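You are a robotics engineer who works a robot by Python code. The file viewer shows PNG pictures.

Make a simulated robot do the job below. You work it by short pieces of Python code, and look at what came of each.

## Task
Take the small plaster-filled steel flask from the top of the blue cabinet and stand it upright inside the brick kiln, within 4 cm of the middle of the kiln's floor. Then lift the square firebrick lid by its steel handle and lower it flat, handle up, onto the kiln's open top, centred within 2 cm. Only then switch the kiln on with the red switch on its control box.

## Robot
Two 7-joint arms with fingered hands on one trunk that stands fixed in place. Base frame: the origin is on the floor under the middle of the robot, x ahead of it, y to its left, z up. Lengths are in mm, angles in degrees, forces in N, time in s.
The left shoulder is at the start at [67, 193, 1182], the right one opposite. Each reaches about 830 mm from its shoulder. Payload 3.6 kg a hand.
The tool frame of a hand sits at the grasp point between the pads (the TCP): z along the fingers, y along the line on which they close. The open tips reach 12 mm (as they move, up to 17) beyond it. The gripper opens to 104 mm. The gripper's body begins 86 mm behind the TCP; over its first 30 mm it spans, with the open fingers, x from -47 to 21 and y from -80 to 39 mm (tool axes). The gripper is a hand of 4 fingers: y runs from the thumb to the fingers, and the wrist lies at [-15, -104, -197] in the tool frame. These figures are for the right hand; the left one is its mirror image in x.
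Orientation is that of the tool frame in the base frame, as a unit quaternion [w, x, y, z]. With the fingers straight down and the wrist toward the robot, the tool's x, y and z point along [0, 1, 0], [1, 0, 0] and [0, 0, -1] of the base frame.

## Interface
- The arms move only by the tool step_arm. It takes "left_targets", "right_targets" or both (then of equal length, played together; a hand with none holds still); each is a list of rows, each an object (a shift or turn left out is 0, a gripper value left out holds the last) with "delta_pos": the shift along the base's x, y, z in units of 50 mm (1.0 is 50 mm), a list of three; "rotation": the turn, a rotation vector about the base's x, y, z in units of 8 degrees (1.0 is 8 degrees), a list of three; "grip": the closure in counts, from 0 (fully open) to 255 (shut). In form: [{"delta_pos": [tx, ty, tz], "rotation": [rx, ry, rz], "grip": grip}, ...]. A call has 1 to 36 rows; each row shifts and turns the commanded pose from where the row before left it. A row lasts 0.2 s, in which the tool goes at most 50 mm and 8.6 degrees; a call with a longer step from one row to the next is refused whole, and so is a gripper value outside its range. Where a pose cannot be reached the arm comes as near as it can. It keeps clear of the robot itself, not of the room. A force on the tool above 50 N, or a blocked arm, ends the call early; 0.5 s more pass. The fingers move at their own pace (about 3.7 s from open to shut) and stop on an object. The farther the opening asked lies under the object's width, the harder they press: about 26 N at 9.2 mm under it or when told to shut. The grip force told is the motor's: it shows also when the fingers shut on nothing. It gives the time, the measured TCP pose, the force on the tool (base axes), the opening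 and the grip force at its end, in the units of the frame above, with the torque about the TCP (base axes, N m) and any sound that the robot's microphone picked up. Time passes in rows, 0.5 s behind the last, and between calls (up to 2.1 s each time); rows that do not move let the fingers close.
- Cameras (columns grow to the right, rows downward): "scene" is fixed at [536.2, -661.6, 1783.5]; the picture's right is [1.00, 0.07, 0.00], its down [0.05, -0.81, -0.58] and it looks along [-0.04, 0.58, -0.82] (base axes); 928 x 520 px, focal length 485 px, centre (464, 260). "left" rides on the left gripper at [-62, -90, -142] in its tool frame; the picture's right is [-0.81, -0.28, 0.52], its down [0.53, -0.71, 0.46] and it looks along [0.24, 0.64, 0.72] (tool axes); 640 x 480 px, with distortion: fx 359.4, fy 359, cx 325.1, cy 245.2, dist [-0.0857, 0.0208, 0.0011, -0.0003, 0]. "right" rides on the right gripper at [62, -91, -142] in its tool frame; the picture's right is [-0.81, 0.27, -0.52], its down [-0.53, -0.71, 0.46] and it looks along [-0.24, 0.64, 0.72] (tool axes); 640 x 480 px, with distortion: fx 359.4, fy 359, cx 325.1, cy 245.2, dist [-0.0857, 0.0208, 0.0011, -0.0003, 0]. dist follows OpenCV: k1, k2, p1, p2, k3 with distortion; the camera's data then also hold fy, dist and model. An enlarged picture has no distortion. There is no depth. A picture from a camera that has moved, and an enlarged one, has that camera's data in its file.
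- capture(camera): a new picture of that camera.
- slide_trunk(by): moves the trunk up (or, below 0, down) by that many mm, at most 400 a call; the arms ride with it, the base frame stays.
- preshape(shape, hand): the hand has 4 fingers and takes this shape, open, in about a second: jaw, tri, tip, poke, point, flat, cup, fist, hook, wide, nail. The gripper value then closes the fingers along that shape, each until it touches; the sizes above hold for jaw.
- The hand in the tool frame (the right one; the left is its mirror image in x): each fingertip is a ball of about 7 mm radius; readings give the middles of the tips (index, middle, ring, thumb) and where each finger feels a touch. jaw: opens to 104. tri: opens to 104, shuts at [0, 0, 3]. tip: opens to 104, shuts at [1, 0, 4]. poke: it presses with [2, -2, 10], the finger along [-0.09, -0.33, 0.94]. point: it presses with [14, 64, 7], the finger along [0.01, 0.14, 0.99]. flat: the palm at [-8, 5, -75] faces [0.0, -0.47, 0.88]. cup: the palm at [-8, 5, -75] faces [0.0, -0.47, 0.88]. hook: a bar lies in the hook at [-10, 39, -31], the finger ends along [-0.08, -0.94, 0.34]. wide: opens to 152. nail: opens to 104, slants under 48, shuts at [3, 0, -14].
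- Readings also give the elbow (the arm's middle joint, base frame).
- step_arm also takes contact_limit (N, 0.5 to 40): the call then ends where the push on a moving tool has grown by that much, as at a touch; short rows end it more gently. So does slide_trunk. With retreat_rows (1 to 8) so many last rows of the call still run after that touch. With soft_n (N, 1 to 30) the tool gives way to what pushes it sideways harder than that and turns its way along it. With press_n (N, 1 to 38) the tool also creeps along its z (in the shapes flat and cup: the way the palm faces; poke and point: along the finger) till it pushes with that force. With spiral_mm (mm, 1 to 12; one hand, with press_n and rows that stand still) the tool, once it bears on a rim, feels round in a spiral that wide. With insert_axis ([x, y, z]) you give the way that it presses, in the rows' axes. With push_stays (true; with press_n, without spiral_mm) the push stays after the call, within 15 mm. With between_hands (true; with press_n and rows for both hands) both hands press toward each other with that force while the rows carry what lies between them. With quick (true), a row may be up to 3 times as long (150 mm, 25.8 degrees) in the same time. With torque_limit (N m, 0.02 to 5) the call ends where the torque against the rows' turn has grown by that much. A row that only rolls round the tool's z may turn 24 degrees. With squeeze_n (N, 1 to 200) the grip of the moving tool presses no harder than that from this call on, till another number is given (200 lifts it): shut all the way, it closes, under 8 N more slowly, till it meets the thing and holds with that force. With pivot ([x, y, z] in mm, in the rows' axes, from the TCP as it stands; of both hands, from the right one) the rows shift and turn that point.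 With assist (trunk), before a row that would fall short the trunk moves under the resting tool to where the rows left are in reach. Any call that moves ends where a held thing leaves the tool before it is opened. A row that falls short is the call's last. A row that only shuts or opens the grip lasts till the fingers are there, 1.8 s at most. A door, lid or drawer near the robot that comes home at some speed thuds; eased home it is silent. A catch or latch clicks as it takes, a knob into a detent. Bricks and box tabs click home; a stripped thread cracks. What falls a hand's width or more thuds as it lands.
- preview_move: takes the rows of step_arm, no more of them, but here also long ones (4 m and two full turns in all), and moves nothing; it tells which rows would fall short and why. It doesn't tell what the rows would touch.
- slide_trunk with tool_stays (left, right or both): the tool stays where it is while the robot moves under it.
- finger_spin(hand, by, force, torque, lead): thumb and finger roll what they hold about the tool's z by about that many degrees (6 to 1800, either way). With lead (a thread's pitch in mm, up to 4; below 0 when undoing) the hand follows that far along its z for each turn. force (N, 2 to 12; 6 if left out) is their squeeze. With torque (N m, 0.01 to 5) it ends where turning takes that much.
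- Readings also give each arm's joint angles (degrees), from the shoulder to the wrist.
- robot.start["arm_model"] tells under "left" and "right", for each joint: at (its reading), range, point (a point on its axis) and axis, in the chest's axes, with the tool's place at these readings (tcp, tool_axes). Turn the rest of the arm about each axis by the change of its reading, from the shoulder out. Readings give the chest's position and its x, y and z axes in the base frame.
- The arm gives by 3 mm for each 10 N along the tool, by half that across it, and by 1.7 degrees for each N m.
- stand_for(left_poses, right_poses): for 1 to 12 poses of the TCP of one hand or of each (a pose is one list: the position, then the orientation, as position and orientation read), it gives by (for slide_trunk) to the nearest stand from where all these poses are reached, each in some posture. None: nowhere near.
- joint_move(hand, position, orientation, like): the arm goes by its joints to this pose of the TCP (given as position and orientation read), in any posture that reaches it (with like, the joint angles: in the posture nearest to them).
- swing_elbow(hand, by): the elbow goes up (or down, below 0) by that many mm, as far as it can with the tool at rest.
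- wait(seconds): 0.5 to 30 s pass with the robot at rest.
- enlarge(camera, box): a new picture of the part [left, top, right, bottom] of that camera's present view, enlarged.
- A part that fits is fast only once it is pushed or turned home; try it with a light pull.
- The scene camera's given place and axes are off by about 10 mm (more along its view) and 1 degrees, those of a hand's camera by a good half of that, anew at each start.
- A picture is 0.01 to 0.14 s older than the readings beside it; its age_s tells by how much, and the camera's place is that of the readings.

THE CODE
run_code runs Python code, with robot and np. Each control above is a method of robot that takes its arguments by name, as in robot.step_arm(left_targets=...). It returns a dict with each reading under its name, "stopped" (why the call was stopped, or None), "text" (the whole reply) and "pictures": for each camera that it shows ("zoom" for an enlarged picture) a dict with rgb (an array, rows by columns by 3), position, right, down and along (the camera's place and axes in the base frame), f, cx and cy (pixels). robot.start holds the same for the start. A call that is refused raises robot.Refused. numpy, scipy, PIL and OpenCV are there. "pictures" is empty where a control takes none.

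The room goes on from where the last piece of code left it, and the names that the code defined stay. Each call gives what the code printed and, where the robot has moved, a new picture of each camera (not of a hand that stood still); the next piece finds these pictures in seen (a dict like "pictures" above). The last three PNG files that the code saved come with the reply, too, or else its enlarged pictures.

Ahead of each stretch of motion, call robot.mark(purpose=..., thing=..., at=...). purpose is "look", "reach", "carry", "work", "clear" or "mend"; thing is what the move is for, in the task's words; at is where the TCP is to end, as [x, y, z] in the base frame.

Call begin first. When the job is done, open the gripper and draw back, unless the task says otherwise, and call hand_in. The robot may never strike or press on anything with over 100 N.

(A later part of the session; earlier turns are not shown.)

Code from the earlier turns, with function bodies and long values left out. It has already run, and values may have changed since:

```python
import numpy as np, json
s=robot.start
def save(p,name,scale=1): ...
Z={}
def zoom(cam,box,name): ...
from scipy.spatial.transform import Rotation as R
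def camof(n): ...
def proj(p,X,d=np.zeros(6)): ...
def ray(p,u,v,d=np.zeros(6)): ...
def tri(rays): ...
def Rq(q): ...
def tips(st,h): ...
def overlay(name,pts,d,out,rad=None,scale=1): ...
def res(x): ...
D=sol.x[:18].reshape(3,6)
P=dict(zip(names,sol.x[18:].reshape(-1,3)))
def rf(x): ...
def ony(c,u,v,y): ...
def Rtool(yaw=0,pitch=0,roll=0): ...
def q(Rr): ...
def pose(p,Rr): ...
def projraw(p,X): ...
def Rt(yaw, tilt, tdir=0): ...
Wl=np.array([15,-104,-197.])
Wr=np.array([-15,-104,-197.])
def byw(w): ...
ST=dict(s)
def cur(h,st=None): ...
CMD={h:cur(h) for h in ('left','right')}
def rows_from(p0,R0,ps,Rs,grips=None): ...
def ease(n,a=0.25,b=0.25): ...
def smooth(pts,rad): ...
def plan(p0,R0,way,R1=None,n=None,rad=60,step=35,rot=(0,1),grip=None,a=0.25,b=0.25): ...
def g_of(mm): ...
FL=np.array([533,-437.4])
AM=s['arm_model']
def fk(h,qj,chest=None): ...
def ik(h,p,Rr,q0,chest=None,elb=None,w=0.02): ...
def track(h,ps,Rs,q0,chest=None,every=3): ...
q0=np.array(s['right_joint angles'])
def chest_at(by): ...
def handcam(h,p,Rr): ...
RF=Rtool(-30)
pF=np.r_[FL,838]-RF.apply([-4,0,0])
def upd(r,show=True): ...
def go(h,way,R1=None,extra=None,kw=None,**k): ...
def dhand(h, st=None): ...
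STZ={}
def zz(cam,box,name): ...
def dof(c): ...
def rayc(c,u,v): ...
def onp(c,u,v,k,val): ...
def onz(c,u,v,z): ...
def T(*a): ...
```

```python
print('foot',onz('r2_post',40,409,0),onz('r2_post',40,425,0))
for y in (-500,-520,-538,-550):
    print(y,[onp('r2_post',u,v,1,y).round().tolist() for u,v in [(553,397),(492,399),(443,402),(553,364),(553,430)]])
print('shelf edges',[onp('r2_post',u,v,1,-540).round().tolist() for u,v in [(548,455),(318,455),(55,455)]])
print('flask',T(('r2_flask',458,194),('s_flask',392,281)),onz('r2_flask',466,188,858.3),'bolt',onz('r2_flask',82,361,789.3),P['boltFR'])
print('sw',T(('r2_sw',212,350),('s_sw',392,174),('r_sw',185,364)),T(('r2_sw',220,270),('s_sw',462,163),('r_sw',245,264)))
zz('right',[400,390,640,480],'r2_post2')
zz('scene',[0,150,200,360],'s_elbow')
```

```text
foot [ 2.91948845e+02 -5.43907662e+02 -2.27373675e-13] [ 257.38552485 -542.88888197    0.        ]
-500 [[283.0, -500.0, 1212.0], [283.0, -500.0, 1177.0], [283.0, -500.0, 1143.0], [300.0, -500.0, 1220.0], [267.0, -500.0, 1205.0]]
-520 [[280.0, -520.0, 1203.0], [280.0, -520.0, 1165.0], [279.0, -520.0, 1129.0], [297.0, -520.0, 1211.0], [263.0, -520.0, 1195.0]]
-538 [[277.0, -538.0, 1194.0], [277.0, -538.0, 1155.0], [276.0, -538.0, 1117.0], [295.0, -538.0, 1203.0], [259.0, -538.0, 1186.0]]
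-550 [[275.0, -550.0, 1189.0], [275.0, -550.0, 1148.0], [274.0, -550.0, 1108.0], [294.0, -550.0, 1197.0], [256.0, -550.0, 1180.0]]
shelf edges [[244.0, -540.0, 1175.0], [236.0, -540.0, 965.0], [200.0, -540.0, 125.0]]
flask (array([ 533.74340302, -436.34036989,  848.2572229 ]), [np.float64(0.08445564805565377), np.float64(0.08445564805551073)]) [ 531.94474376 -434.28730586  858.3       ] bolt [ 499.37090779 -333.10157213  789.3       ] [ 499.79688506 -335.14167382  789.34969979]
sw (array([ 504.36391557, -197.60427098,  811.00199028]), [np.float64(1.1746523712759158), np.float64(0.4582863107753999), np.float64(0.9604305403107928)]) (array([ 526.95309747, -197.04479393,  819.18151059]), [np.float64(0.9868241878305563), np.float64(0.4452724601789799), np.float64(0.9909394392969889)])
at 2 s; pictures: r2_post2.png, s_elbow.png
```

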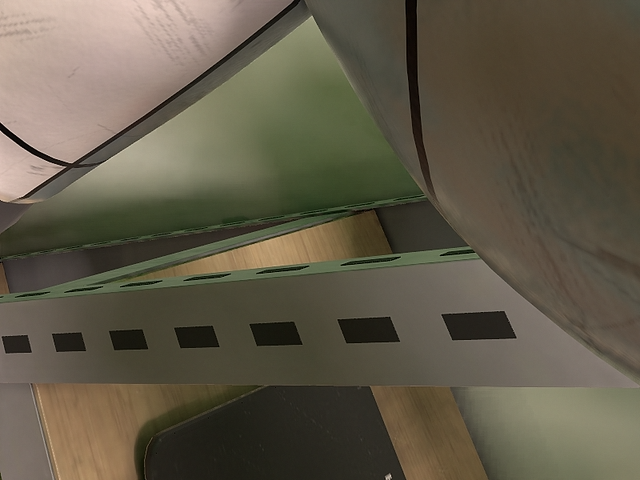

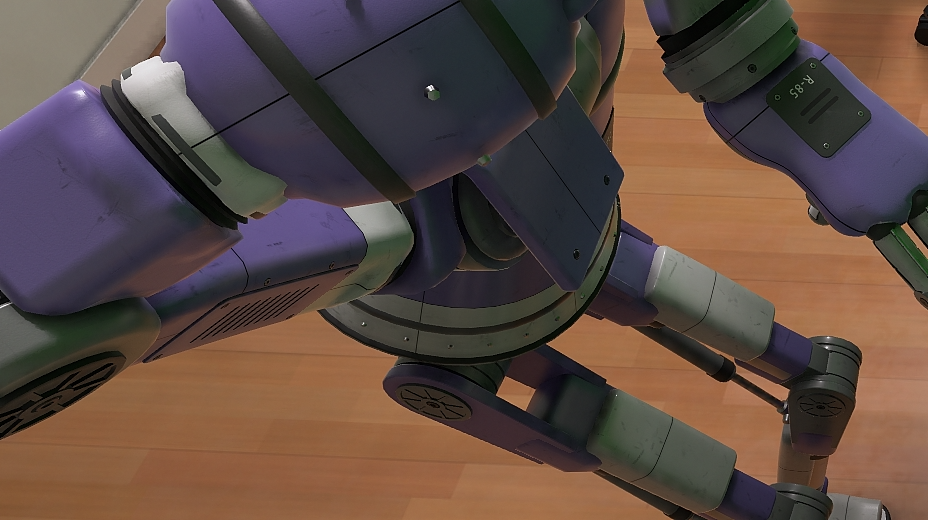

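```python
FL=np.array([533,-436.])
pF=np.r_[FL,838]-RF.apply([-4,0,0])
q0=np.array(ST['right_joint angles'])
pA=pF+[0,0,95]
qF,e,pts=ik('right',pA,RF,np.array([70,50,-30,90,-80,70,-150.]),elb=np.array([175,-445,1040]))
print(qF.round(),e,pts[3].round())
ok=True
for t in np.linspace(0,1,11):
    a,b,pts=fk('right',q0+(qF-q0)*t)
    seg=[pts[3]+(pts[5]-pts[3])*k for k in np.linspace(0,1,8)]
    dpost=min(np.hypot(max(0,258-x[0],x[0]-298),x[1]+540) for x in seg)
    print(a.round(),pts[3].round(),round(dpost)); ok&=dpost>85
if ok:
    r=upd(robot.joint_move(hand='right',position=pA.tolist(),orientation=q(RF),like=qF.tolist()))
    CMD['right']=(pA,RF)
```

```text
[  53.   57.  -11.  102. -144.   85. -137.] 0.004197568878379 [ 169. -449. 1036.]
[ 385. -264. 1234.] [  77. -421. 1395.] 211
[ 404. -307. 1235.] [  74. -447. 1363.] 187
[ 420. -350. 1226.] [  73. -469. 1328.] 162
[ 434. -390. 1207.] [  75. -486. 1290.] 137
[ 448. -424. 1180.] [  81. -497. 1251.] 112
[ 461. -450. 1145.] [  89. -503. 1212.] 92
[ 474. -468. 1104.] [ 101. -503. 1173.] 79
[ 488. -475. 1060.] [ 115. -498. 1135.] 75
[ 503. -471. 1016.] [ 131. -487. 1099.] 77
[ 518. -457.  973.] [ 150. -471. 1065.] 90
[ 535. -433.  933.] [ 169. -449. 1036.] 107
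at 2 s; pictures: none, as the robot has not moved
```

```python
def clear_path(qa,qb):
    m=1e9
    for t in np.linspace(0,1,21):
        a,b,pts=fk('right',qa+(qb-qa)*t)
        seg=[pts[3]+(pts[5]-pts[3])*k for k in np.linspace(0,1,15)]
        m=min(m,min(np.hypot(max(0,258-x[0],x[0]-298),x[1]+540) for x in seg))
    return m
for pA in ([535,-433,933],[520,-405,960],[505,-380,990],[490,-360,1020]):
    for elb in ([175,-430,1030],[200,-380,980]):
        qq,e,pts=ik('right',np.array(pA),RF,np.array([60,50,-20,100,-140,85,-140.]),elb=np.array(elb))
        print(pA,qq.round(),round(e,2),pts[3].round(),round(clear_path(q0,qq)))
```

```text
[535, -433, 933] [  52.   53.   -7.  102. -146.   87. -140.] 0.0 [ 173. -440. 1022.] 74
[535, -433, 933] [  51.   37.    7.  102. -159.   95. -155.] 0.0 [ 196. -384.  971.] 74
[520, -405, 960] [  53.   53.   -7.  109. -146.   95. -137.] 0.0 [ 176. -439. 1023.] 86
[520, -405, 960] [  52.   38.    6.  109. -159.  103. -152.] 0.0 [ 200. -384.  973.] 87
[505, -380, 990] [  56.   53.   -7.  115. -145.  103. -134.] 0.0 [ 186. -438. 1028.] 96
[505, -380, 990] [  55.   38.    4.  115. -158.  111. -149.] 0.0 [ 210. -384.  980.] 97
[490, -360, 1020] [  60.   52.   -7.  120. -143.  110. -132.] 0.01 [ 198. -436. 1035.] 103
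[490, -360, 1020] [  59.   45.   -2.  120. -150.  115. -139.] 0.05 [ 212. -410. 1009.] 103
at 2 s; pictures: none, as the robot has not moved
```

```python
pA=np.array([505,-380,990.])
qF,e,pts=ik('right',pA,RF,np.array([60,50,-20,100,-140,85,-140.]),elb=np.array([185,-415,1010]))
print(qF.round(),pts[3].round(),clear_path(q0,qF))
r=upd(robot.joint_move(hand='right',position=pA.tolist(),orientation=q(RF),like=qF.tolist()))
CMD['right']=(pA,RF)
```

```text
[  55.   47.   -3.  115. -149.  106. -139.] [ 194. -420. 1009.] 96.34366605802785
time: 4.5
left_position: [519.1, 197.4, 1206.5]
left_orientation: [0.001, 0.707, 0.707, 0.0]
left_ft_force: [0.5, -0.8, 0.2]
left_ft_torque: [-0.02, -0.04, 0.01]
left_finger_gap: 103.8
left_finger_force: 0.1
left_shape: jaw
left_fingertips: [[-6.4, 57.7, 3.7], [10.7, 58.9, 4.2], [28.3, 60.4, -0.4], [0.6, -59.2, 1.6]]
left_joint angles: [115.7, 42.2, -43.3, 104.8, 66.3, -113.2, 46.2]
left_elbow: [312.5, 388.2, 1197.7]
right_position: [505.0, -379.1, 989.5]
right_orientation: [0.0, 0.866, 0.5, -0.002]
right_ft_force: [-0.3, -0.1, -0.8]
right_ft_torque: [0.01, -0.01, -0.02]
right_finger_gap: 103.8
right_finger_force: 0.1
right_shape: jaw
right_fingertips: [[6.3, 58.0, 3.1], [-11.1, 58.9, 4.3], [-28.2, 59.3, 0.1], [0.1, -59.2, 1.5]]
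right_joint angles: [55.9, 51.6, -6.3, 115.3, -145.7, 103.7, -134.7]
right_elbow: [186.8, -434.2, 1023.1]
trunk travel left (down, up): [-415.0, 121.0]
chest position: [50.0, 0.5, 1190.6]
chest axes: [[0.8909, 0.0, -0.4541], [0.0, 1.0, 0.0], [0.4541, 0.0, 0.8909]]
at 5 s; pictures: scene, right
```

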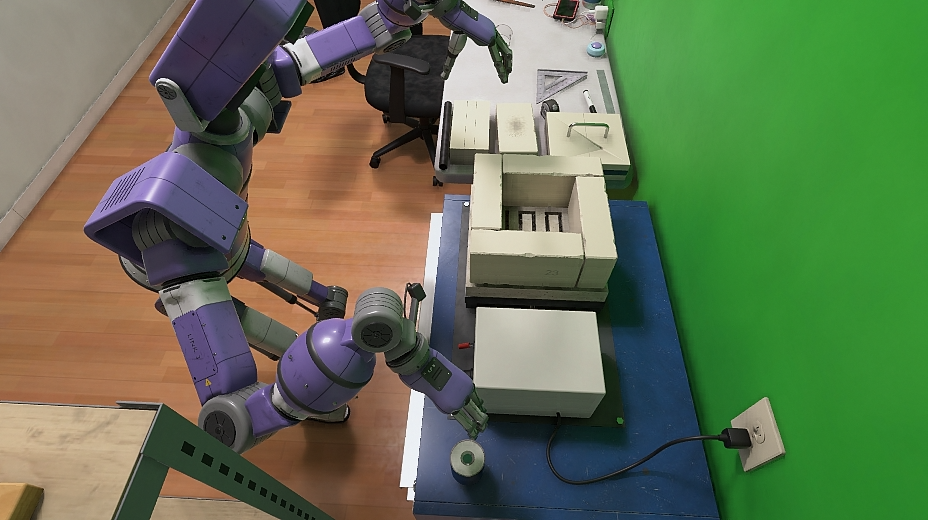

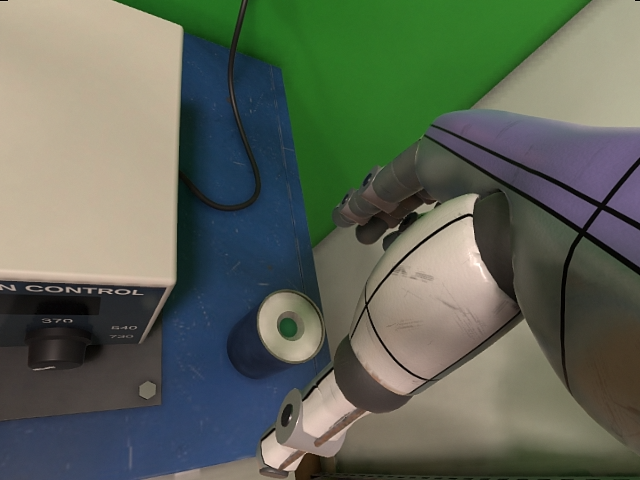

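```python
zz('right',[120,265,340,415],'r3_flask')
zz('right',[230,170,430,480],'r3_tips')
overlay('r3_tips',tips(ST,'right'),dof('r3_tips'),'o1.png',7)
overlay('r3_tips',tips(ST,'right'),np.zeros(6),'o2.png',7)
save(Z['r3_flask'],'r3_flask.png')
r1,_,_=plan(*CMD['right'],[pF+[0,0,70],pF],rad=40)
for yaw in (0,10):
    r2,_,_=plan(pF,RF,[[535,-433,1020],[600,-150,1075],[669,75,1075],[669,75,932]],Rtool(yaw),n=26,rot=(0.1,0.8))
    print(len(r1),robot.preview_move(right_targets=r1+r2)['text'])
```

```text
7 every row is in reach
right fingertips at the last pose, as now bent (base frame): [[727.0, 81.0, 929.0], [728.0, 64.0, 928.0], [728.0, 47.0, 932.0], [610.0, 75.0, 930.0]]
7 every row is in reach
right fingertips at the last pose, as now bent (base frame): [[725.0, 91.0, 929.0], [729.0, 74.0, 928.0], [732.0, 58.0, 932.0], [611.0, 65.0, 930.0]]
at 5 s; pictures: scene, o1.png, o2.png, r3_flask.png
```

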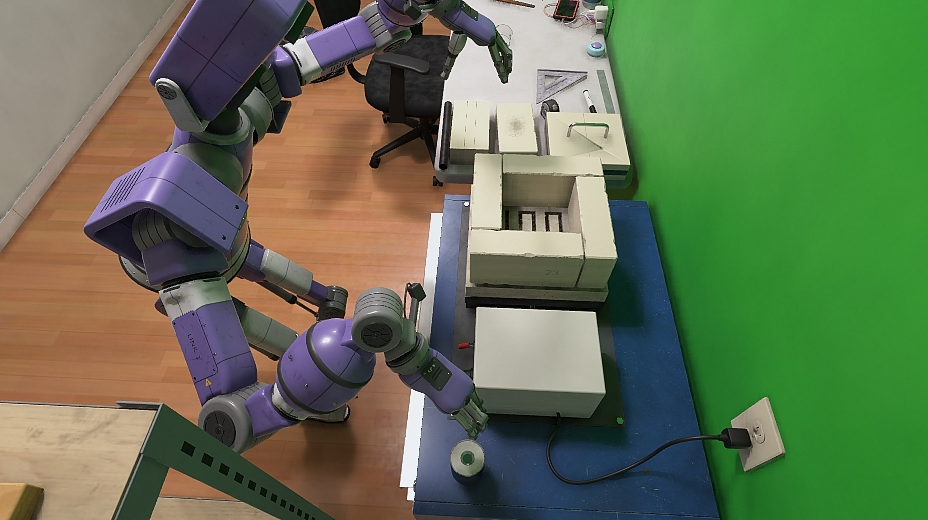

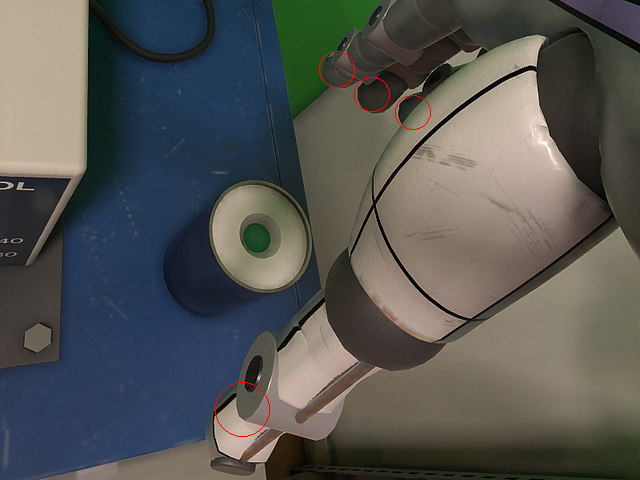

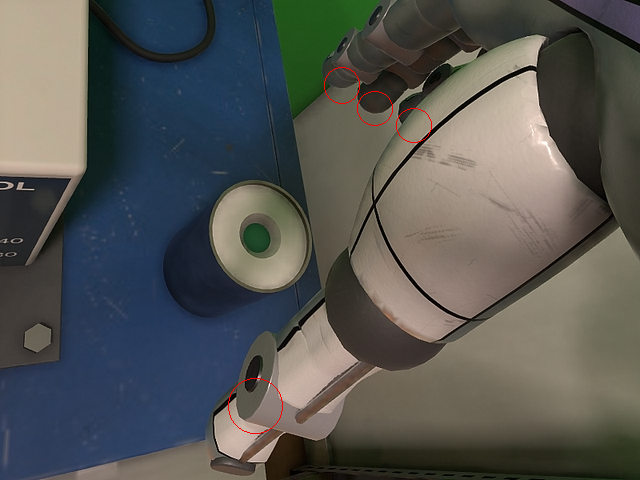

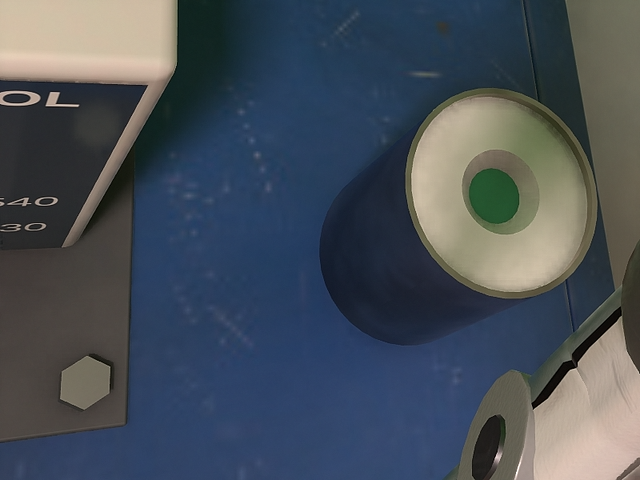

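```python
X,e=T(('r3_flask',494,196),('r2_flask',458,194),('s_flask',392,281));print(X,e,onz('r3_flask',500,193,857),onz('r3_flask',85,382,789.3))
assert np.linalg.norm(X[:2]-FL)<5
FL=X[:2]
pF=np.r_[FL,836]-RF.apply([-4,0,0])
robot.mark(purpose='reach',thing='steel flask',at=pF.round().tolist())
r=go('right',[pF+[0,0,75],pF],rad=40,n=9,grip=g_of(86),extra=[{'grip':g_of(52)}])
```

```text
[ 533.60648373 -436.09069324  847.13458587] [np.float64(0.8940895587154254), np.float64(0.8325700972947204), np.float64(0.20549842286280523)] [ 531.15291159 -432.05624193  857.        ] [ 499.0549645  -331.17879705  789.3       ]
time: 8.2
left_position: [519.2, 197.2, 1206.6]
left_orientation: [0.001, 0.707, 0.707, 0.0]
left_ft_force: [-0.6, -0.5, 0.1]
left_ft_torque: [0.0, -0.02, 0.01]
left_finger_gap: 103.8
left_finger_force: 0.0
left_shape: jaw
left_fingertips: [[-6.4, 57.7, 3.7], [10.7, 58.9, 4.2], [28.3, 60.4, -0.4], [0.6, -59.2, 1.6]]
left_joint angles: [115.6, 42.3, -43.3, 104.9, 66.3, -113.1, 46.2]
left_elbow: [312.5, 388.2, 1197.7]
right_position: [536.0, -431.6, 836.4]
right_orientation: [-0.001, 0.866, 0.5, -0.001]
right_ft_force: [0.3, 0.0, -0.6]
right_ft_torque: [-0.02, -0.04, 0.0]
right_finger_gap: 52.3
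right_finger_force: 11.3
right_shape: jaw
right_fingertips: [[6.0, 35.1, 4.0], [-11.0, 36.9, 4.1], [-27.3, 30.3, 0.2], [0.5, -34.8, 3.6]]
right_touch: [[5.2, 30.7, 3.8], [-12.1, 31.8, 4.3], [-23.2, 26.4, -0.3], [0.3, -30.4, 2.4]]
right_joint angles: [44.7, 52.9, -14.8, 95.6, -150.4, 72.2, -134.4]
right_elbow: [149.0, -437.1, 1006.2]
right joints allow a turn about the tool's z of: [120.0, -30.0]
trunk travel left (down, up): [-415.0, 121.0]
chest position: [50.0, 0.5, 1191.1]
chest axes: [[0.8912, 0.0, -0.4536], [0.0, 1.0, 0.0], [0.4536, 0.0, 0.8912]]
at 8 s; pictures: scene, right
```

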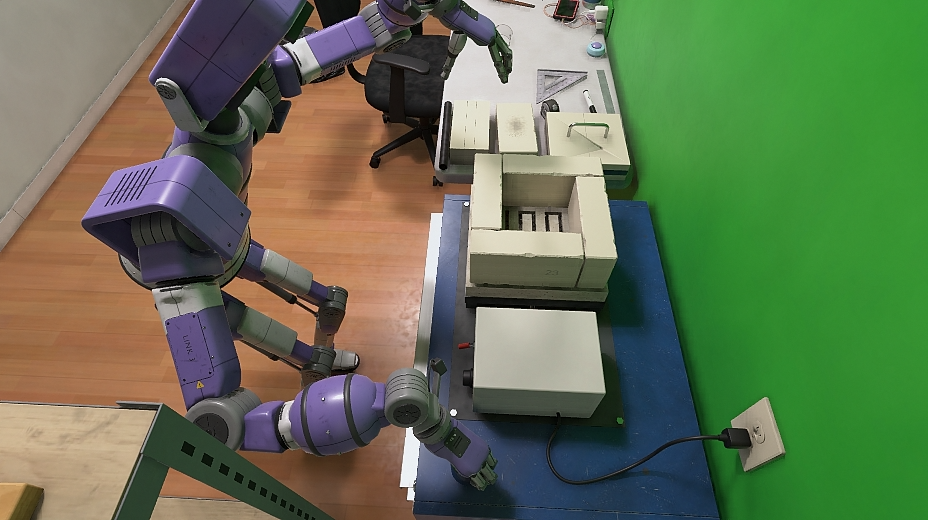

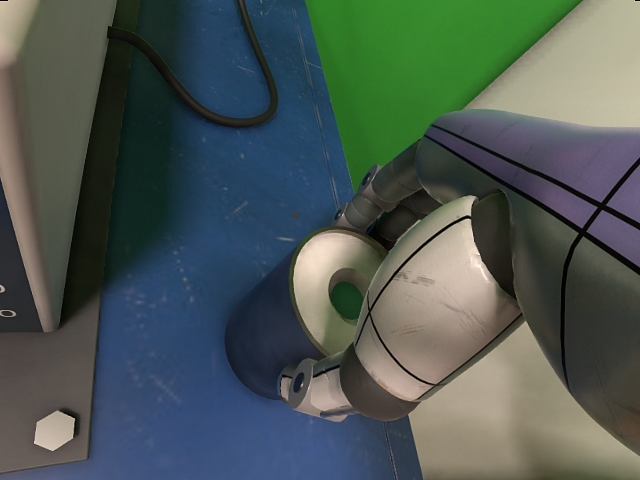

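```python
RL=Rt(90,57)
RK=Rtool(0)
rr,ps,Rs=plan(*CMD['right'],[[536,-430,1025],[600,-170,1075],[668,75,1075]],RK,n=26,rot=(0.15,0.9),rad=80)
rr=[{'grip':g_of(44)}]+rr
ll,pl,Rl=plan(*CMD['left'],[[640,480,1010]],RL,n=20)
ll=[{}]+ll+[{}]*(len(rr)-21)
pv=robot.preview_move(left_targets=ll,right_targets=rr)['text'];print(pv)
if 'fall short' not in pv:
    robot.mark(purpose='carry',thing='steel flask',at=[668,75,930])
    r=upd(robot.step_arm(left_targets=ll,right_targets=rr))
    CMD['right']=(ps[-1],RK);CMD['left']=(pl[-1],RL)
```

```text
every row is in reach
left fingertips at the last pose, as now bent (base frame): [[646.0, 538.0, 1013.0], [638.0, 539.0, 998.0], [625.0, 540.0, 986.0], [642.0, 421.0, 1009.0]]
right fingertips at the last pose, as now bent (base frame): [[703.0, 81.0, 1071.0], [704.0, 64.0, 1071.0], [698.0, 48.0, 1075.0], [633.0, 76.0, 1072.0]]
time: 14.0
left_position: [640.0, 480.0, 1010.1]
left_orientation: [0.476, 0.002, 0.879, -0.001]
left_ft_force: [0.8, -0.5, 0.7]
left_ft_torque: [0.0, 0.02, 0.02]
left_finger_gap: 103.8
left_finger_force: 0.0
left_shape: jaw
left_fingertips: [[-6.4, 57.7, 3.7], [10.7, 58.9, 4.2], [28.3, 60.4, -0.4], [0.6, -59.2, 1.6]]
left_joint angles: [65.0, 60.2, -33.5, 95.9, 9.5, -71.3, 136.8]
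left_elbow: [189.7, 453.3, 1065.1]
right_position: [667.2, 74.9, 1076.3]
right_orientation: [0.001, 0.707, 0.708, 0.001]
right_ft_force: [-0.2, -0.1, -5.0]
right_ft_torque: [0.01, 0.0, 0.02]
right_finger_gap: 51.0
right_finger_force: 19.8
right_shape: jaw
right_fingertips: [[6.2, 34.2, 4.3], [-11.0, 35.4, 3.6], [-28.1, 27.7, -0.4], [-0.9, -36.8, 2.7]]
right_touch: [[3.7, 29.7, 3.9], [-10.7, 30.5, 4.0], [-24.0, 24.3, 0.7], [-1.1, -30.9, 4.1]]
right_joint angles: [117.4, -3.2, -69.1, 52.6, -131.9, 83.7, -128.9]
right_elbow: [375.7, -149.9, 1195.1]
left joints allow a turn about the tool's z of: [80.0, -160.0]
right joints allow a turn about the tool's z of: [30.0, -30.0]
trunk travel left (down, up): [-415.0, 121.0]
chest position: [50.3, 0.0, 1191.8]
chest axes: [[0.8915, 0.0, -0.4529], [0.0, 1.0, 0.0], [0.4529, 0.0, 0.8915]]
at 14 s; pictures: scene, right, left
```

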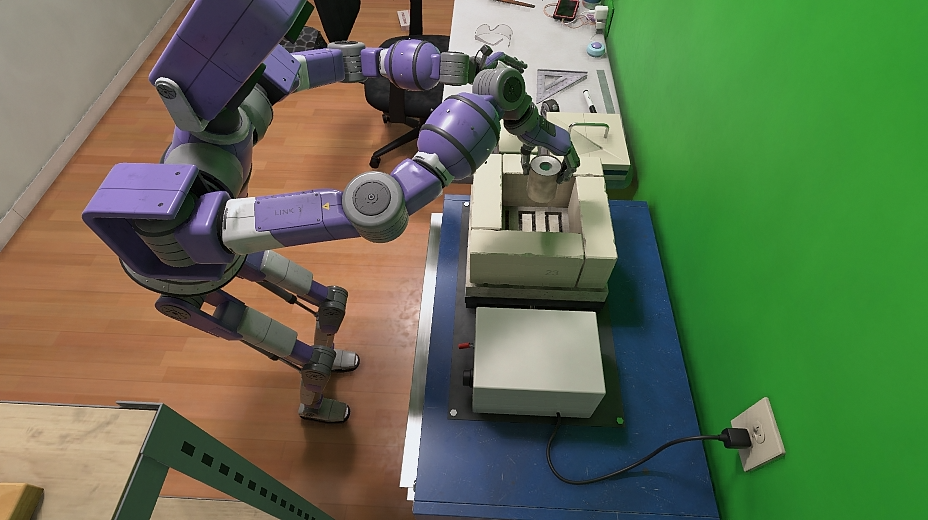

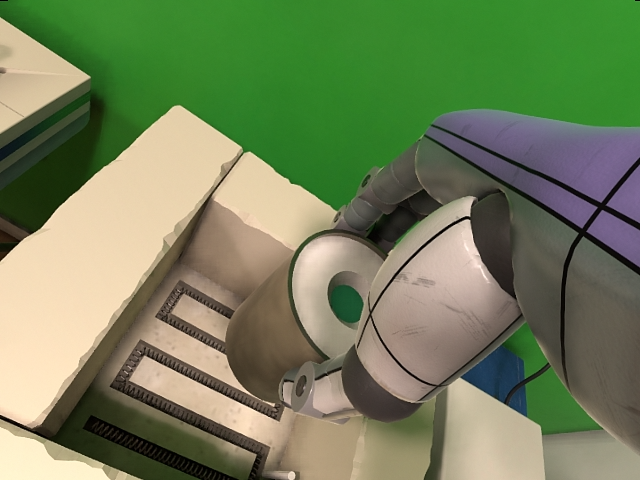

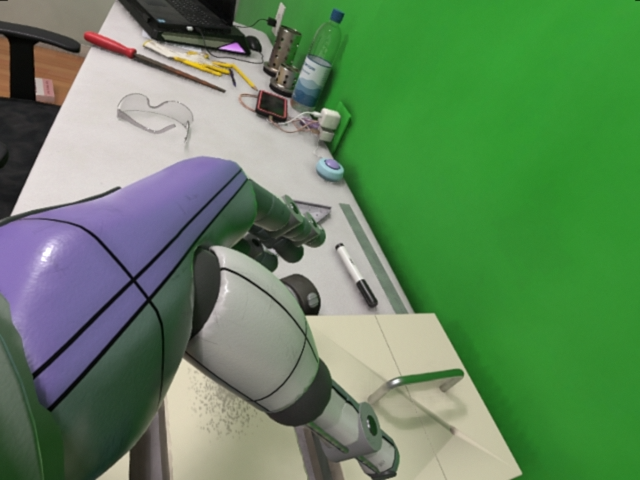

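```python
zz('right',[0,90,400,480],'r4_kiln')
zz('right',[0,0,160,200],'r4_lid')
zz('scene',[490,100,610,240],'s4')
pts=[P[k] for k in ('LB_far_out','FB_out_left','FB_in_left','groove1','groove2','floor_farleft','NB_left_in')]
overlay('r4_kiln',pts,dof('r4_kiln'),'o1.png')
overlay('s4',tips(ST,'right'),D[0],'o2.png',7)
```

```text
at 14 s; pictures: s4.png, o1.png, o2.png
```

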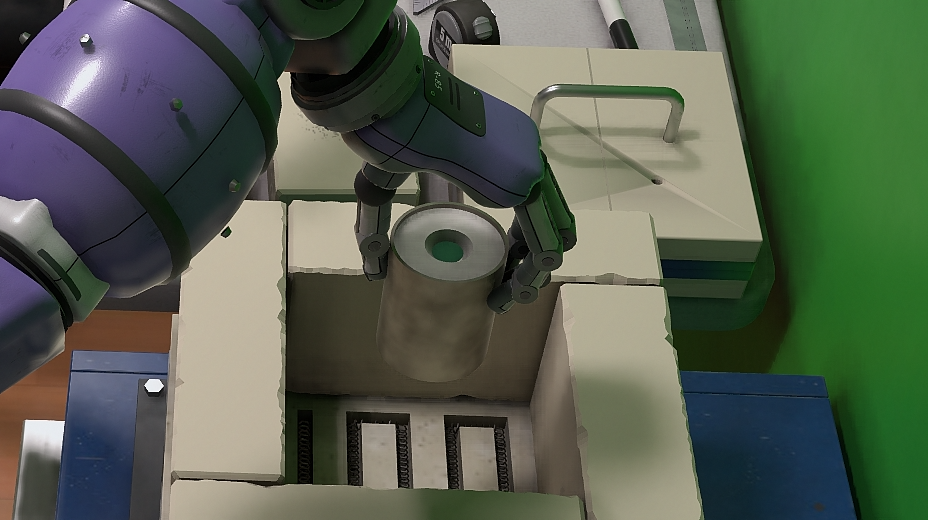

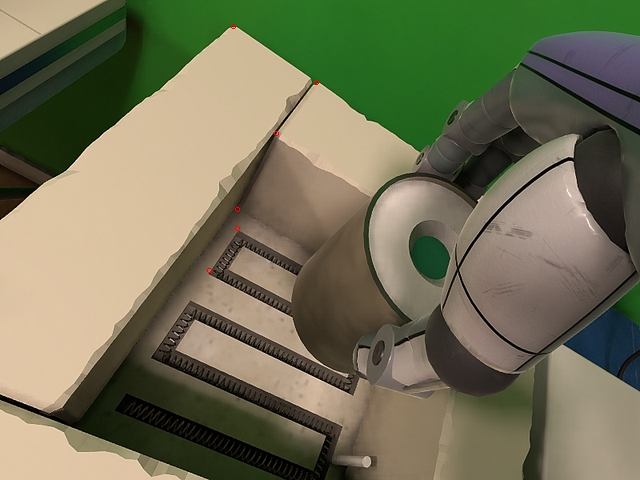

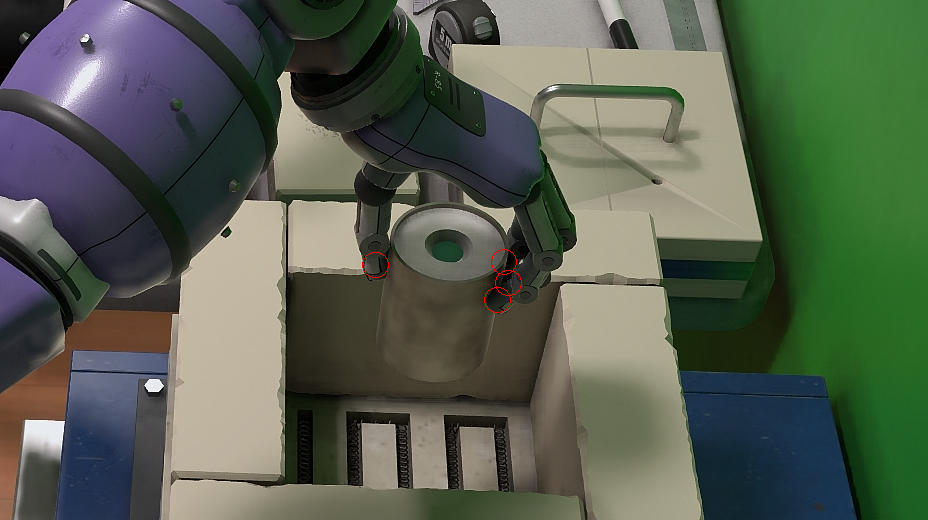

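```python
def brief(r,h):
    print('t',r['time'],'stopped',r['stopped'])
    for k,v in r.items():
        if k.startswith(h) or 'sound' in k or 'trunk' in k or k=='chest position': print('  ',k,v)
    for l in r['text'].split('\n'):
        if not l.startswith(('left','right','time','trunk','chest')): print('  >>',l)
def go(h,way,R1=None,extra=None,kw=None,pre=None,**k):
    rows,ps,Rs=plan(*CMD[h],way,R1,**k)
    rows=(pre or [])+rows+(extra or [])
    r=upd(robot.step_arm(**{h+'_targets':rows},**(kw or {})),False);brief(r,h)
    CMD[h]=(ps[-1],Rs[-1]) if not r['stopped'] else cur(h)
    return r
r=go('right',[[669,76,944]],n=8,b=0.4)
if not r['stopped'] and r['right_ft_force'][2]<-3:
    r=go('right',[[669,76,924]],n=8,a=0,b=0,kw={'contact_limit':4})
```

```text
t 16.2 stopped None
   right_position [669.8, 76.3, 943.5]
   right_orientation [0.0, 0.706, 0.708, 0.002]
   right_ft_force [-0.8, -0.1, -4.8]
   right_ft_torque [0.07, 0.02, -0.02]
   right_finger_gap 51.1
   right_finger_force 19.1
   right_shape jaw
   right_fingertips [[6.2, 34.2, 4.3], [-11.0, 35.4, 3.6], [-28.2, 27.2, 0.1], [0.5, -36.2, 2.9]]
   right_touch [[3.6, 29.9, 5.1], [-11.1, 31.6, 3.5], [-24.6, 23.5, -0.6], [-1.2, -30.7, 3.3]]
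   right_joint angles [108.8, -0.7, -83.2, 54.9, -132.2, 70.4, -119.8]
   right_elbow [376.9, -162.3, 1143.1]
   right joints allow a turn about the tool's z of [30.0, -40.0]
   trunk travel left (down, up) [-415.0, 121.0]
   chest position [50.3, 0.0, 1191.7]
t 18.0 stopped stopped in row 6 (right hand): the force on the tool changed by as much as was asked; the commanded pose now lies on the row's line, as far along as the tool got
   right_position [668.4, 75.1, 934.2]
   right_orientation [0.0, 0.706, 0.708, 0.0]
   right_ft_force [1.2, 0.1, -4.1]
   right_ft_torque [0.0, 0.02, 0.0]
   right_finger_gap 51.3
   right_finger_force 19.6
   right_shape jaw
   right_fingertips [[6.2, 34.2, 4.3], [-11.0, 35.4, 3.6], [-28.4, 27.2, 0.1], [0.9, -35.4, 3.6]]
   right_touch [[5.4, 30.5, 4.5], [-10.4, 29.7, 4.2], [-23.4, 23.6, 0.1], [0.2, -31.0, 3.1]]
   right_joint angles [108.0, -0.8, -83.8, 54.5, -132.6, 69.5, -119.4]
   right_elbow [374.0, -157.2, 1136.9]
   right joints allow a turn about the tool's z of [30.0, -40.0]
   trunk travel left (down, up) [-416.0, 121.0]
   chest position [50.2, 0.0, 1191.7]
  >> stopped in row 6 (right hand): the force on the tool changed by as much as was asked; the commanded pose now lies on the row's line, as far along as the tool got
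at 18 s; pictures: scene, right
```

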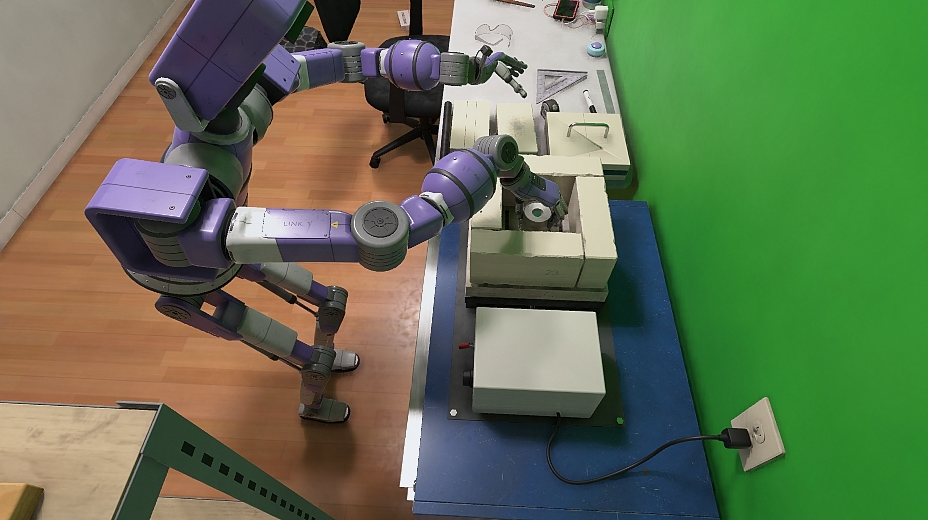

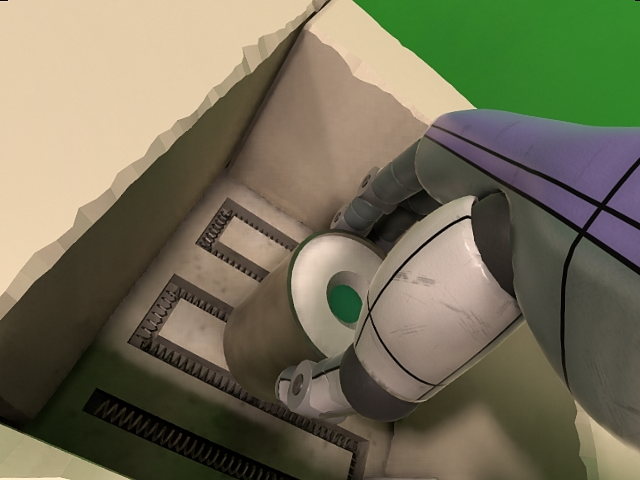

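```python
SH={'point':(np.array([14,63,0.]),np.array([0.01,0.14,0.99])),'poke':(np.array([2.6,0.3,3.4]),np.array([-0.09,-0.33,0.94]))}
def Rfinger(shape,az,pit,roll):
    c,f=SH[shape];f=f/np.linalg.norm(f)
    Ra=R.align_vectors([[0,0,1]],[f])[0]
    return R.from_euler('z',az,degrees=True)*Rt(roll,90-pit)*Ra
lo,hi=np.array(AM['right']['range']).T
def swivel(h,p,Rr,qs,chest):
    out=[]
    sh=fk(h,qs,chest)[2][1];w=p+Rr.apply(Wr if h=='right' else Wl);u=(w-sh)/np.linalg.norm(w-sh)
    dn=np.array([0,0,-1.]);dn-=u*(dn@u);dn/=np.linalg.norm(dn);sd=np.cross(u,dn)*(-1 if h=='right' else 1)
    for a in (0,20,40,60,90):
        e=(sh+w)/2+250*(np.cos(np.radians(a))*dn+np.sin(np.radians(a))*sd)
        qq,er,pts=ik(h,p,Rr,qs,chest,elb=e)
        out.append((qq,er,pts[3],min(np.min(qq-lo),np.min(hi-qq))))
    return out
qn=np.array(ST['right_joint angles'])
for shape in ('poke','point'):
  for az,pit,roll in [(20,30,90),(20,30,60),(0,30,-150),(-20,30,-150),(20,30,-180),(-20,30,-180),(0,35,-120)]:
    Rr=Rfinger(shape,az,pit,roll);p=np.array([509,-197.5,796])-Rr.apply(SH[shape][0])
    print(shape,az,pit,roll,'wrist',(p+Rr.apply(Wr)).round(),'cam',(p+Rr.apply([62,-91,-142])).round())
    for seed in ([30,30,0,110,-130,60,-60],[30,30,0,110,30,-60,0]):
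        o=[x for x in swivel('right',p,Rr,np.array(seed,float),chest_at(-150)) if x[1]<1 and x[2][1]>-450]
        if o:
            b=max(o,key=lambda x:x[3]);print('     ',b[0].round(),b[2].round(),round(b[3]))
```

```text
poke 20 30 90 wrist [ 457. -391.  902.] cam [ 442. -366.  811.]
      [ 47.  55. -11. 101. -57.  72.  49.] [ 175. -444.  861.] 43
      [  47.   55.  -11.  101.  123.  -72. -131.] [ 175. -444.  861.] 41
poke 20 30 60 wrist [ 415. -401.  826.] cam [ 399. -337.  758.]
      [ 33.  35.  10. 100. -57.  71.  59.] [ 130. -374.  779.] 44
      [  33.   35.   10.  100.  123.  -71. -121.] [ 130. -374.  779.] 41
poke 0 30 -150 wrist [440. -86. 981.] cam [ 482. -171.  974.]
      [ 117.   39.  -93.  118. -111.  112.   66.] [ 362. -364. 1003.] 3
poke -20 30 -150 wrist [482. -69. 981.] cam [ 493. -164.  974.]
      [ 117.   33.  -93.  107. -102.  115.   81.] [ 378. -338. 1004.] 0
      [ 117.   33.  -93.  107.   78. -115.  -99.] [ 378. -338. 1004.] 0
poke 20 30 -180 wrist [ 451. -183. 1014.] cam [ 498. -252.  969.]
      [120.  55. -90. 120. -98.  89.  49.] [ 303. -432. 1022.] 24
poke -20 30 -180 wrist [ 474. -149. 1014.] cam [ 465. -232.  969.]
      [120.  47. -90. 114. -96.  92.  91.] [ 334. -402. 1022.] 23
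      [120.  47. -90. 114.  84. -92. -89.] [ 334. -402. 1022.] 23
poke 0 35 -120 wrist [414. -38. 927.] cam [ 480. -104.  949.]
      [ 130.   24. -118.  117. -110.  115.   60.] [ 396. -297. 1053.] 0
      [  46.  -13.  -21.  117.  -70. -115.  127.] [ 200. -110.  746.] 0
point 20 30 90 wrist [ 391. -387.  929.] cam [ 400. -378.  834.]
      [ 33.  40.  16. 117. -91.  71.  65.] [ 132. -399.  799.] 27
      [  33.   40.   16.  117.   89.  -71. -115.] [ 132. -399.  799.] 27
point 20 30 60 wrist [ 355. -395.  866.] cam [ 357. -349.  782.]
      [ 29.  18.  29. 117. -95.  75.  77.] [ 111. -304.  740.] 27
      [ 29.  18.  29. 117. -95.  75.  77.] [ 111. -304.  740.] 27
point 0 30 -150 wrist [ 373. -105.  997.] cam [ 439. -174.  998.]
      [ 118.   45.  -93.  135. -131.  102.   64.] [ 342. -393. 1011.] 9
      [  49.  -18.  -11.  135.  -38. -115.  140.] [211. -88. 757.] 0
point -20 30 -150 wrist [412. -64. 997.] cam [ 451. -151.  998.]
      [ 119.   36.  -93.  123. -124.  111.   80.] [ 372. -350. 1012.] 4
      [  53.  -21.  -14.  123.  -52. -115.  158.] [230. -72. 772.] 0
point 20 30 -180 wrist [ 387. -213. 1025.] cam [ 457. -269.  992.]
      [  73.   53.  -33.  135. -122.   94.   38.] [ 249. -433.  896.] 9
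point -20 30 -180 wrist [ 405. -131. 1025.] cam [ 423. -219.  992.]
      [ 122.   49.  -90.  130. -122.   94.   99.] [ 327. -410. 1028.] 14
      [122.  49. -90. 130.  58. -94. -81.] [ 327. -410. 1028.] 14
point 0 35 -120 wrist [356. -65. 959.] cam [ 439. -107.  978.]
      [ 115.   36.  -99.  133. -138.  115.   44.] [ 369. -352.  993.] 0
      [  45.   -6.  -26.  133.  -43. -114.  129.] [ 192. -147.  735.] 1
at 18 s; pictures: none, as the robot has not moved
```

```python
RS=Rfinger('point',10,30,90)
pW=np.array([560,-200,1040.])
p0=CMD['right'][0]+[0,0,-1.5]
rr,ps,Rs=plan(p0,CMD['right'][1],[[668,75,1075],pW],RS,rad=55,rot=(0.22,1),n=26,a=0.15,b=0.2)
body=np.array([[6,50,10],[-28,52,7],[0,-52,9],[24,65,-40],[-47,65,-40],[21,-80,-86],[-47,-80,-86],[62,-91,-142],[82,-91,-122]])
for p,Rr in zip(ps,Rs):
    b=p+Rr.apply(body);i=b[:,2].argmin();print(p.round(),b[i].round(),end=' | ')
print(max(np.linalg.norm(x['rotation'])*8 for x in rr))
qw=track('right',ps,Rs,qn,every=4)
for by in (-100,-200,-300,-415): qw=track('right',ps[-1:],Rs[-1:],qw,chest_at(by))
print(robot.preview_move(right_targets=rr)['text'])
```

```text
[668.  75. 935.] [718.  81. 925.] | [668.  75. 943.] [718.  81. 933.] | [668.  75. 955.] [718.  81. 945.] | [668.  75. 972.] [718.  81. 962.] | [668.  75. 992.] [718.  81. 982.] | [ 668.   75. 1011.] [ 718.   81. 1001.] | [ 668.   74. 1031.] [ 616.   73. 1021.] | [ 666.   70. 1049.] [ 615.   63. 1037.] | [ 661.   58. 1063.] [ 612.   45. 1049.] | [ 654.   40. 1069.] [ 607.   23. 1053.] | [ 647.   22. 1068.] [ 602.    0. 1051.] | [ 640.    4. 1066.] [ 598.  -22. 1048.] | [ 633.  -13. 1064.] [ 595.  -45. 1046.] | [ 626.  -31. 1061.] [ 592.  -67. 1043.] | [ 619.  -49. 1059.] [ 589.  -89. 1041.] | [ 612.  -67. 1057.] [ 586. -110. 1040.] | [ 605.  -85. 1055.] [ 584.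 -131. 1039.] | [ 598. -103. 1052.] [ 582. -151. 1038.] | [ 591. -121. 1050.] [ 580. -171. 1038.] | [ 584. -139. 1048.] [ 578. -190. 1037.] | [ 577. -157. 1045.] [ 589. -108. 1037.] | [ 571. -172. 1044.] [ 580. -123. 1033.] | [ 566. -184. 1042.] [ 573. -135. 1030.] | [ 563. -193. 1041.] [ 567. -144. 1028.] | [ 561. -198. 1040.] [ 564. -149. 1027.] | [ 560. -200. 1040.] [ 563. -151. 1026.] | 6.506914599891542
[668.  75. 935.] [ 108.   -1.  -84.   55. -133.   70. -119.] 0.0 elbow [ 377. -161. 1138.] wrist [ 564.   60. 1132.]
[668.  75. 992.] [ 113.   -0.  -81.   56. -129.   75. -121.] 0.0 elbow [ 380. -162. 1167.] wrist [ 564.   60. 1189.]
[ 661.   58. 1063.] [ 119.    6.  -81.   68. -128.   77. -131.] 0.0 elbow [ 381. -196. 1201.] wrist [ 538.   42. 1249.]
[ 633.  -13. 1064.] [ 119.   26.  -85.   96. -134.   69. -144.] 0.0 elbow [ 361. -302. 1197.] wrist [ 484.  -42. 1228.]
[ 605.  -85. 1055.] [ 119.   46.  -90.  114. -138.   53. -164.] 0.0 elbow [ 307. -395. 1190.] wrist [ 440. -138. 1196.]
[ 577. -157. 1045.] [ 148.   59. -130.  121. -147.   20. -172.] 0.0 elbow [ 230. -450. 1258.] wrist [ 411. -242. 1169.]
[ 561. -198. 1040.] [ 159.   64. -147.  120. -164.    4. -172.] 8.4 elbow [ 195. -467. 1264.] wrist [ 401. -298. 1151.]
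[ 560. -200. 1040.] [ 159.   64. -147.  120. -164.    4. -172.] 10.8 elbow [ 196. -467. 1264.] wrist [ 402. -298. 1151.]
[ 560. -200. 1040.] [ 170.   69. -144.  126. -162.    9. -172.] 55.5 elbow [ 193. -476. 1165.] wrist [ 399. -284. 1097.]
[ 560. -200. 1040.] [ 170.   72. -124.  135. -153.   26. -172.] 104.5 elbow [ 207. -482. 1054.] wrist [ 381. -251. 1053.]
[ 560. -200. 1040.] [ 170.   71.  -99.  139. -137.   43. -172.] 141.6 elbow [ 237. -477.  965.] wrist [ 359. -222. 1027.]
[ 560. -200. 1040.] [ 170.   65.  -73.  133. -120.   58. -172.] 179.1 elbow [ 285. -461.  871.] wrist [ 341. -208. 1000.]
right hand would fall short: row 24, 25 (row 24: joint 3, 7 at its end (1 is at the shoulder); short by 6.0 mm and 2.0 degrees; another posture of the arm reaches the last pose; with assist the robot looks for a place from which the rows are in reach)
right fingertips at the last pose, as now bent (base frame): [[560.0, -166.0, 1032.0], [568.0, -163.0, 1046.0], [573.0, -170.0, 1064.0], [565.0, -235.0, 1041.0]]
at 18 s; pictures: scene
```

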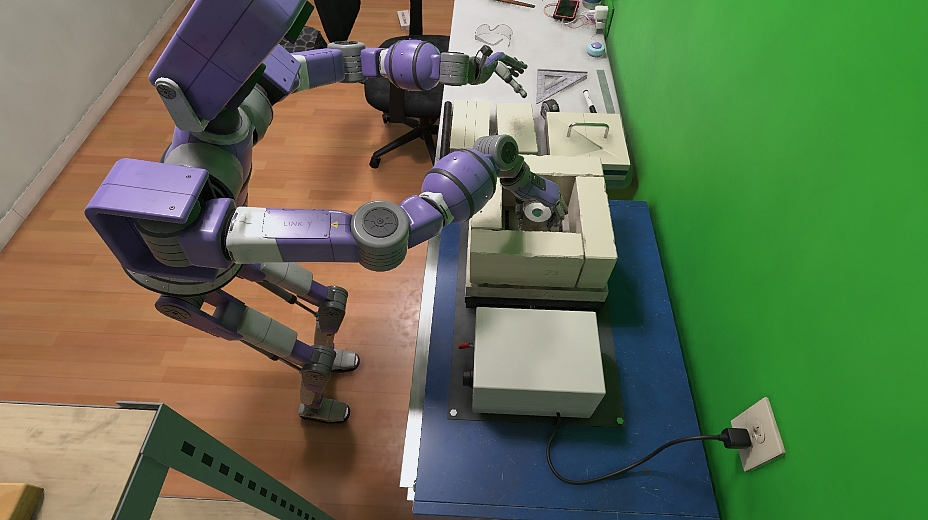

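```python
TH=np.array([0.1,-59.2,1.5])
def Rh(az,pit,roll): return R.from_euler('z',az,degrees=True)*Rt(roll,90-pit)
def best(h,p,Rr,seed,by):
    o=[x for x in swivel(h,np.array(p,float),Rr,np.array(seed,float),chest_at(by)) if x[1]<1]
    if not o: return None
    b=max(o,key=lambda x:x[3]);return b[0].round(),b[2].round(),round(b[3])
for az,pit,roll,c in [(-25,25,-60,TH),(-25,35,-70,TH),(-15,35,-80,TH),(-30,40,-70,TH),(0,60,-90,np.array([3,0,3.])),(15,55,-90,np.array([3,0,3.]))]:
    Rr=Rh(az,pit,roll);p=np.array([509,-197.5,796])-Rr.apply(c)
    print(az,pit,roll,'tcp',p.round(),'wrist',(p+Rr.apply(Wr)).round(),'cam',(p+Rr.apply([62,-91,-142])).round(),'tips',(p+Rr.apply([[6,58,3],[-28,59,0]])).round().tolist())
    for by in (0,-150,-250): print('   sw',by,best('right',p,Rr,[30,30,0,110,-130,60,-60],by))
    for by in (0,-200,-415): print('   wait',by,best('right',[600,-330,1040],Rr,[60,30,-20,110,-130,60,-60],by))
```

```text
-25 25 -60 tcp [ 497. -249.  823.] wrist [346. -87. 848.] cam [430. -96. 891.] tips [[493.0, -299.0, 853.0], [472.0, -309.0, 828.0]]
   sw 0 None
   sw -150 None
   sw -250 None
   wait 0 (array([ 125.,   42., -123.,  108., -163.,  115.,   -5.]), array([ 313., -384., 1202.]), 0)
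   wait -200 (array([ 170.,   46., -129.,  121., -142.,  115.,  -18.]), array([ 290., -400., 1136.]), 0)
   wait -415 None
-25 35 -70 tcp [ 495. -252.  813.] wrist [362. -88. 886.] cam [ 449. -113.  917.] tips [[488.0, -307.0, 833.0], [464.0, -310.0, 808.0]]
   sw 0 (array([ 104.,   21., -135.,  100., -142.,  115.,   35.]), array([ 354., -285., 1097.]), 0)
   sw -150 (array([ 141.,   19., -144.,  128., -118.,  115.,   46.]), array([ 395., -275., 1104.]), 0)
   sw -250 (array([ 163.,   21., -139.,  140., -106.,  115.,   41.]), array([ 376., -288., 1094.]), 0)
   wait 0 (array([ 119.,   46., -105.,  106., -156.,  115.,  -12.]), array([ 305., -395., 1182.]), 0)
   wait -200 (array([ 169.,   45., -121.,  114., -128.,  115.,  -19.]), array([ 293., -395., 1138.]), 0)
   wait -415 None
-15 35 -80 tcp [ 498. -255.  805.] wrist [ 350. -112.  891.] cam [ 437. -135.  924.] tips [[495.0, -312.0, 817.0], [472.0, -313.0, 791.0]]
   sw 0 (array([  94.,   34., -120.,  105., -164.,  114.,   25.]), array([ 313., -343., 1061.]), 0)
   sw -150 (array([ 138.,   28., -141.,  132., -131.,  115.,   44.]), array([ 381., -323., 1086.]), 0)
   sw -250 (array([ 161.,   31., -137.,  144., -117.,  115.,   40.]), array([ 365., -336., 1074.]), 0)
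   wait 0 (array([ 109.,   52.,  -90.,  111., -162.,  110.,  -16.]), array([ 281., -419., 1151.]), 2)
   wait -200 (array([ 160.,   53., -105.,  116., -133.,  115.,  -23.]), array([ 289., -424., 1097.]), 0)
   wait -415 None
-30 40 -70 tcp [ 491. -252.  812.] wrist [379. -80. 901.] cam [ 466. -114.  924.] tips [[481.0, -306.0, 830.0], [455.0, -306.0, 808.0]]
   sw 0 (array([ 104.,   23., -130.,   99., -138.,  115.,   31.]), array([ 352., -291., 1097.]), 0)
   sw -150 (array([ 140.,   21., -138.,  126., -113.,  115.,   41.]), array([ 392., -287., 1103.]), 0)
   sw -250 (array([ 163.,   23., -135.,  136., -100.,  115.,   37.]), array([ 373., -297., 1092.]), 0)
   wait 0 (array([ 125.,   42., -111.,  101., -144.,  115.,   -9.]), array([ 317., -378., 1207.]), 0)
   wait -200 None
   wait -415 None
0 60 -90 tcp [ 505. -198.  797.] wrist [393. -94. 960.] cam [ 488. -106.  951.] tips [[512.0, -256.0, 798.0], [481.0, -256.0, 783.0]]
   sw 0 (array([  92.,   36., -101.,  106., -151.,  105.,   -2.]), array([ 309., -351., 1061.]), 10)
   sw -150 (array([ 124.,   40., -107.,  128., -126.,  115.,    6.]), array([ 358., -372., 1029.]), 0)
   sw -250 (array([ 149.,   41., -108.,  134., -106.,  115.,    7.]), array([ 363., -374., 1022.]), 0)
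   wait 0 (array([ 120.,   53.,  -90.,  102., -133.,  102.,  -37.]), array([ 277., -424., 1193.]), 13)
   wait -200 (array([ 158.,   51.,  -94.,   98., -115.,  115.,  -48.]), array([ 296., -417., 1101.]), 0)
   wait -415 None
15 55 -90 tcp [ 505. -199.  797.] wrist [ 357. -131.  950.] cam [ 452. -119.  949.] tips [[526.0, -253.0, 798.0], [498.0, -262.0, 781.0]]
   sw 0 (array([  93.,   43., -108.,  114., -164.,   95.,   -5.]), array([ 290., -383., 1074.]), 0)
   sw -150 (array([ 111.,   51.,  -96.,  137., -149.,  112.,  -12.]), array([ 316., -415.,  983.]), 3)
   sw -250 None
   wait 0 (array([ 119.,   63.,  -91.,  110., -138.,   87.,  -44.]), array([ 237., -455., 1188.]), 26)
   wait -200 (array([ 166.,   60., -102.,  107., -113.,   98.,  -56.]), array([ 252., -448., 1097.]), 4)
   wait -415 None
at 18 s; pictures: none, as the robot has not moved
```

```python
print('knob',T(('s_sw',417,375),('r2_sw',485,300)),'plate corner',T(('s_flask',277,52),('r3_flask',126,423)), 'nut',T(('s_sw',487,160),('r2_sw',223,240),('r_sw',264,232)))
def boxd(X,lo_,hi_):
    d=np.maximum(np.array(lo_)-X,X-np.array(hi_));return np.linalg.norm(np.maximum(d,0),axis=-1)+np.minimum(d.max(-1),0)
OB=[([437,-500,0],[995,277,782]),([487,-346,0],[840,250,785]),([400,-480,0],[440,245,760]),([538,-331,0],[780,-161,921]),([516,-294,802],[540,-250,846]),([512,-82,0],[825,226,990])]
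def clr(X,rad): return min((boxd(X,*o)-rad).min() for o in OB)
BODY=[(0,-45,-95,22),(-15,-65,-145,42),(-15,-104,-197,58),(62,-91,-142,25)]+[(x,y,z,14) for x in (7,-33) for y,z in ((25,-90),(0,-97),(-35,-120))]
JAW=np.array([(0,-57,-17,10),(0,-52,-50,11),(0,-47,-70,16),(6,58,3,8),(-11,59,4,8),(-28,59,0,8),(10,62,-35,11),(-33,62,-35,11),(12,42,-75,13),(-36,42,-75,13)]+BODY,float)
res_=[]
for az in (-20,-10,0,10,20,30,45,60):
  for pit in (20,25,30,35,40):
    for roll in range(-90,61,15):
        Rr=Rh(az,pit,roll);p=np.array([508,-197.5,797])-Rr.apply(TH)
        c=min(clr(p+[0,0,dz]+Rr.apply(JAW[:,:3]),JAW[:,3]) for dz in (0,30))
        if c<7: continue
        b=best('right',p,Rr,[60,40,-40,110,-130,60,-100],0)
        if b and b[2]>8: res_.append((az,pit,roll,round(c),*b))
for x in res_: print(x)
```

```text
knob (array([ 516.57664156, -270.46025827,  818.32956302]), [np.float64(0.3885523971535925), np.float64(0.3885523971537071)]) plate corner (array([ 488.33304116, -344.10005413,  776.63324526]), [np.float64(0.2641320115585508), np.float64(0.2641320115585481)]) nut (array([ 535.08479555, -196.87057061,  821.43273785]), [np.float64(0.6527875017466399), np.float64(0.6376478775990552), np.float64(1.0620225247605413)])
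at 18 s; pictures: none, as the robot has not moved
```

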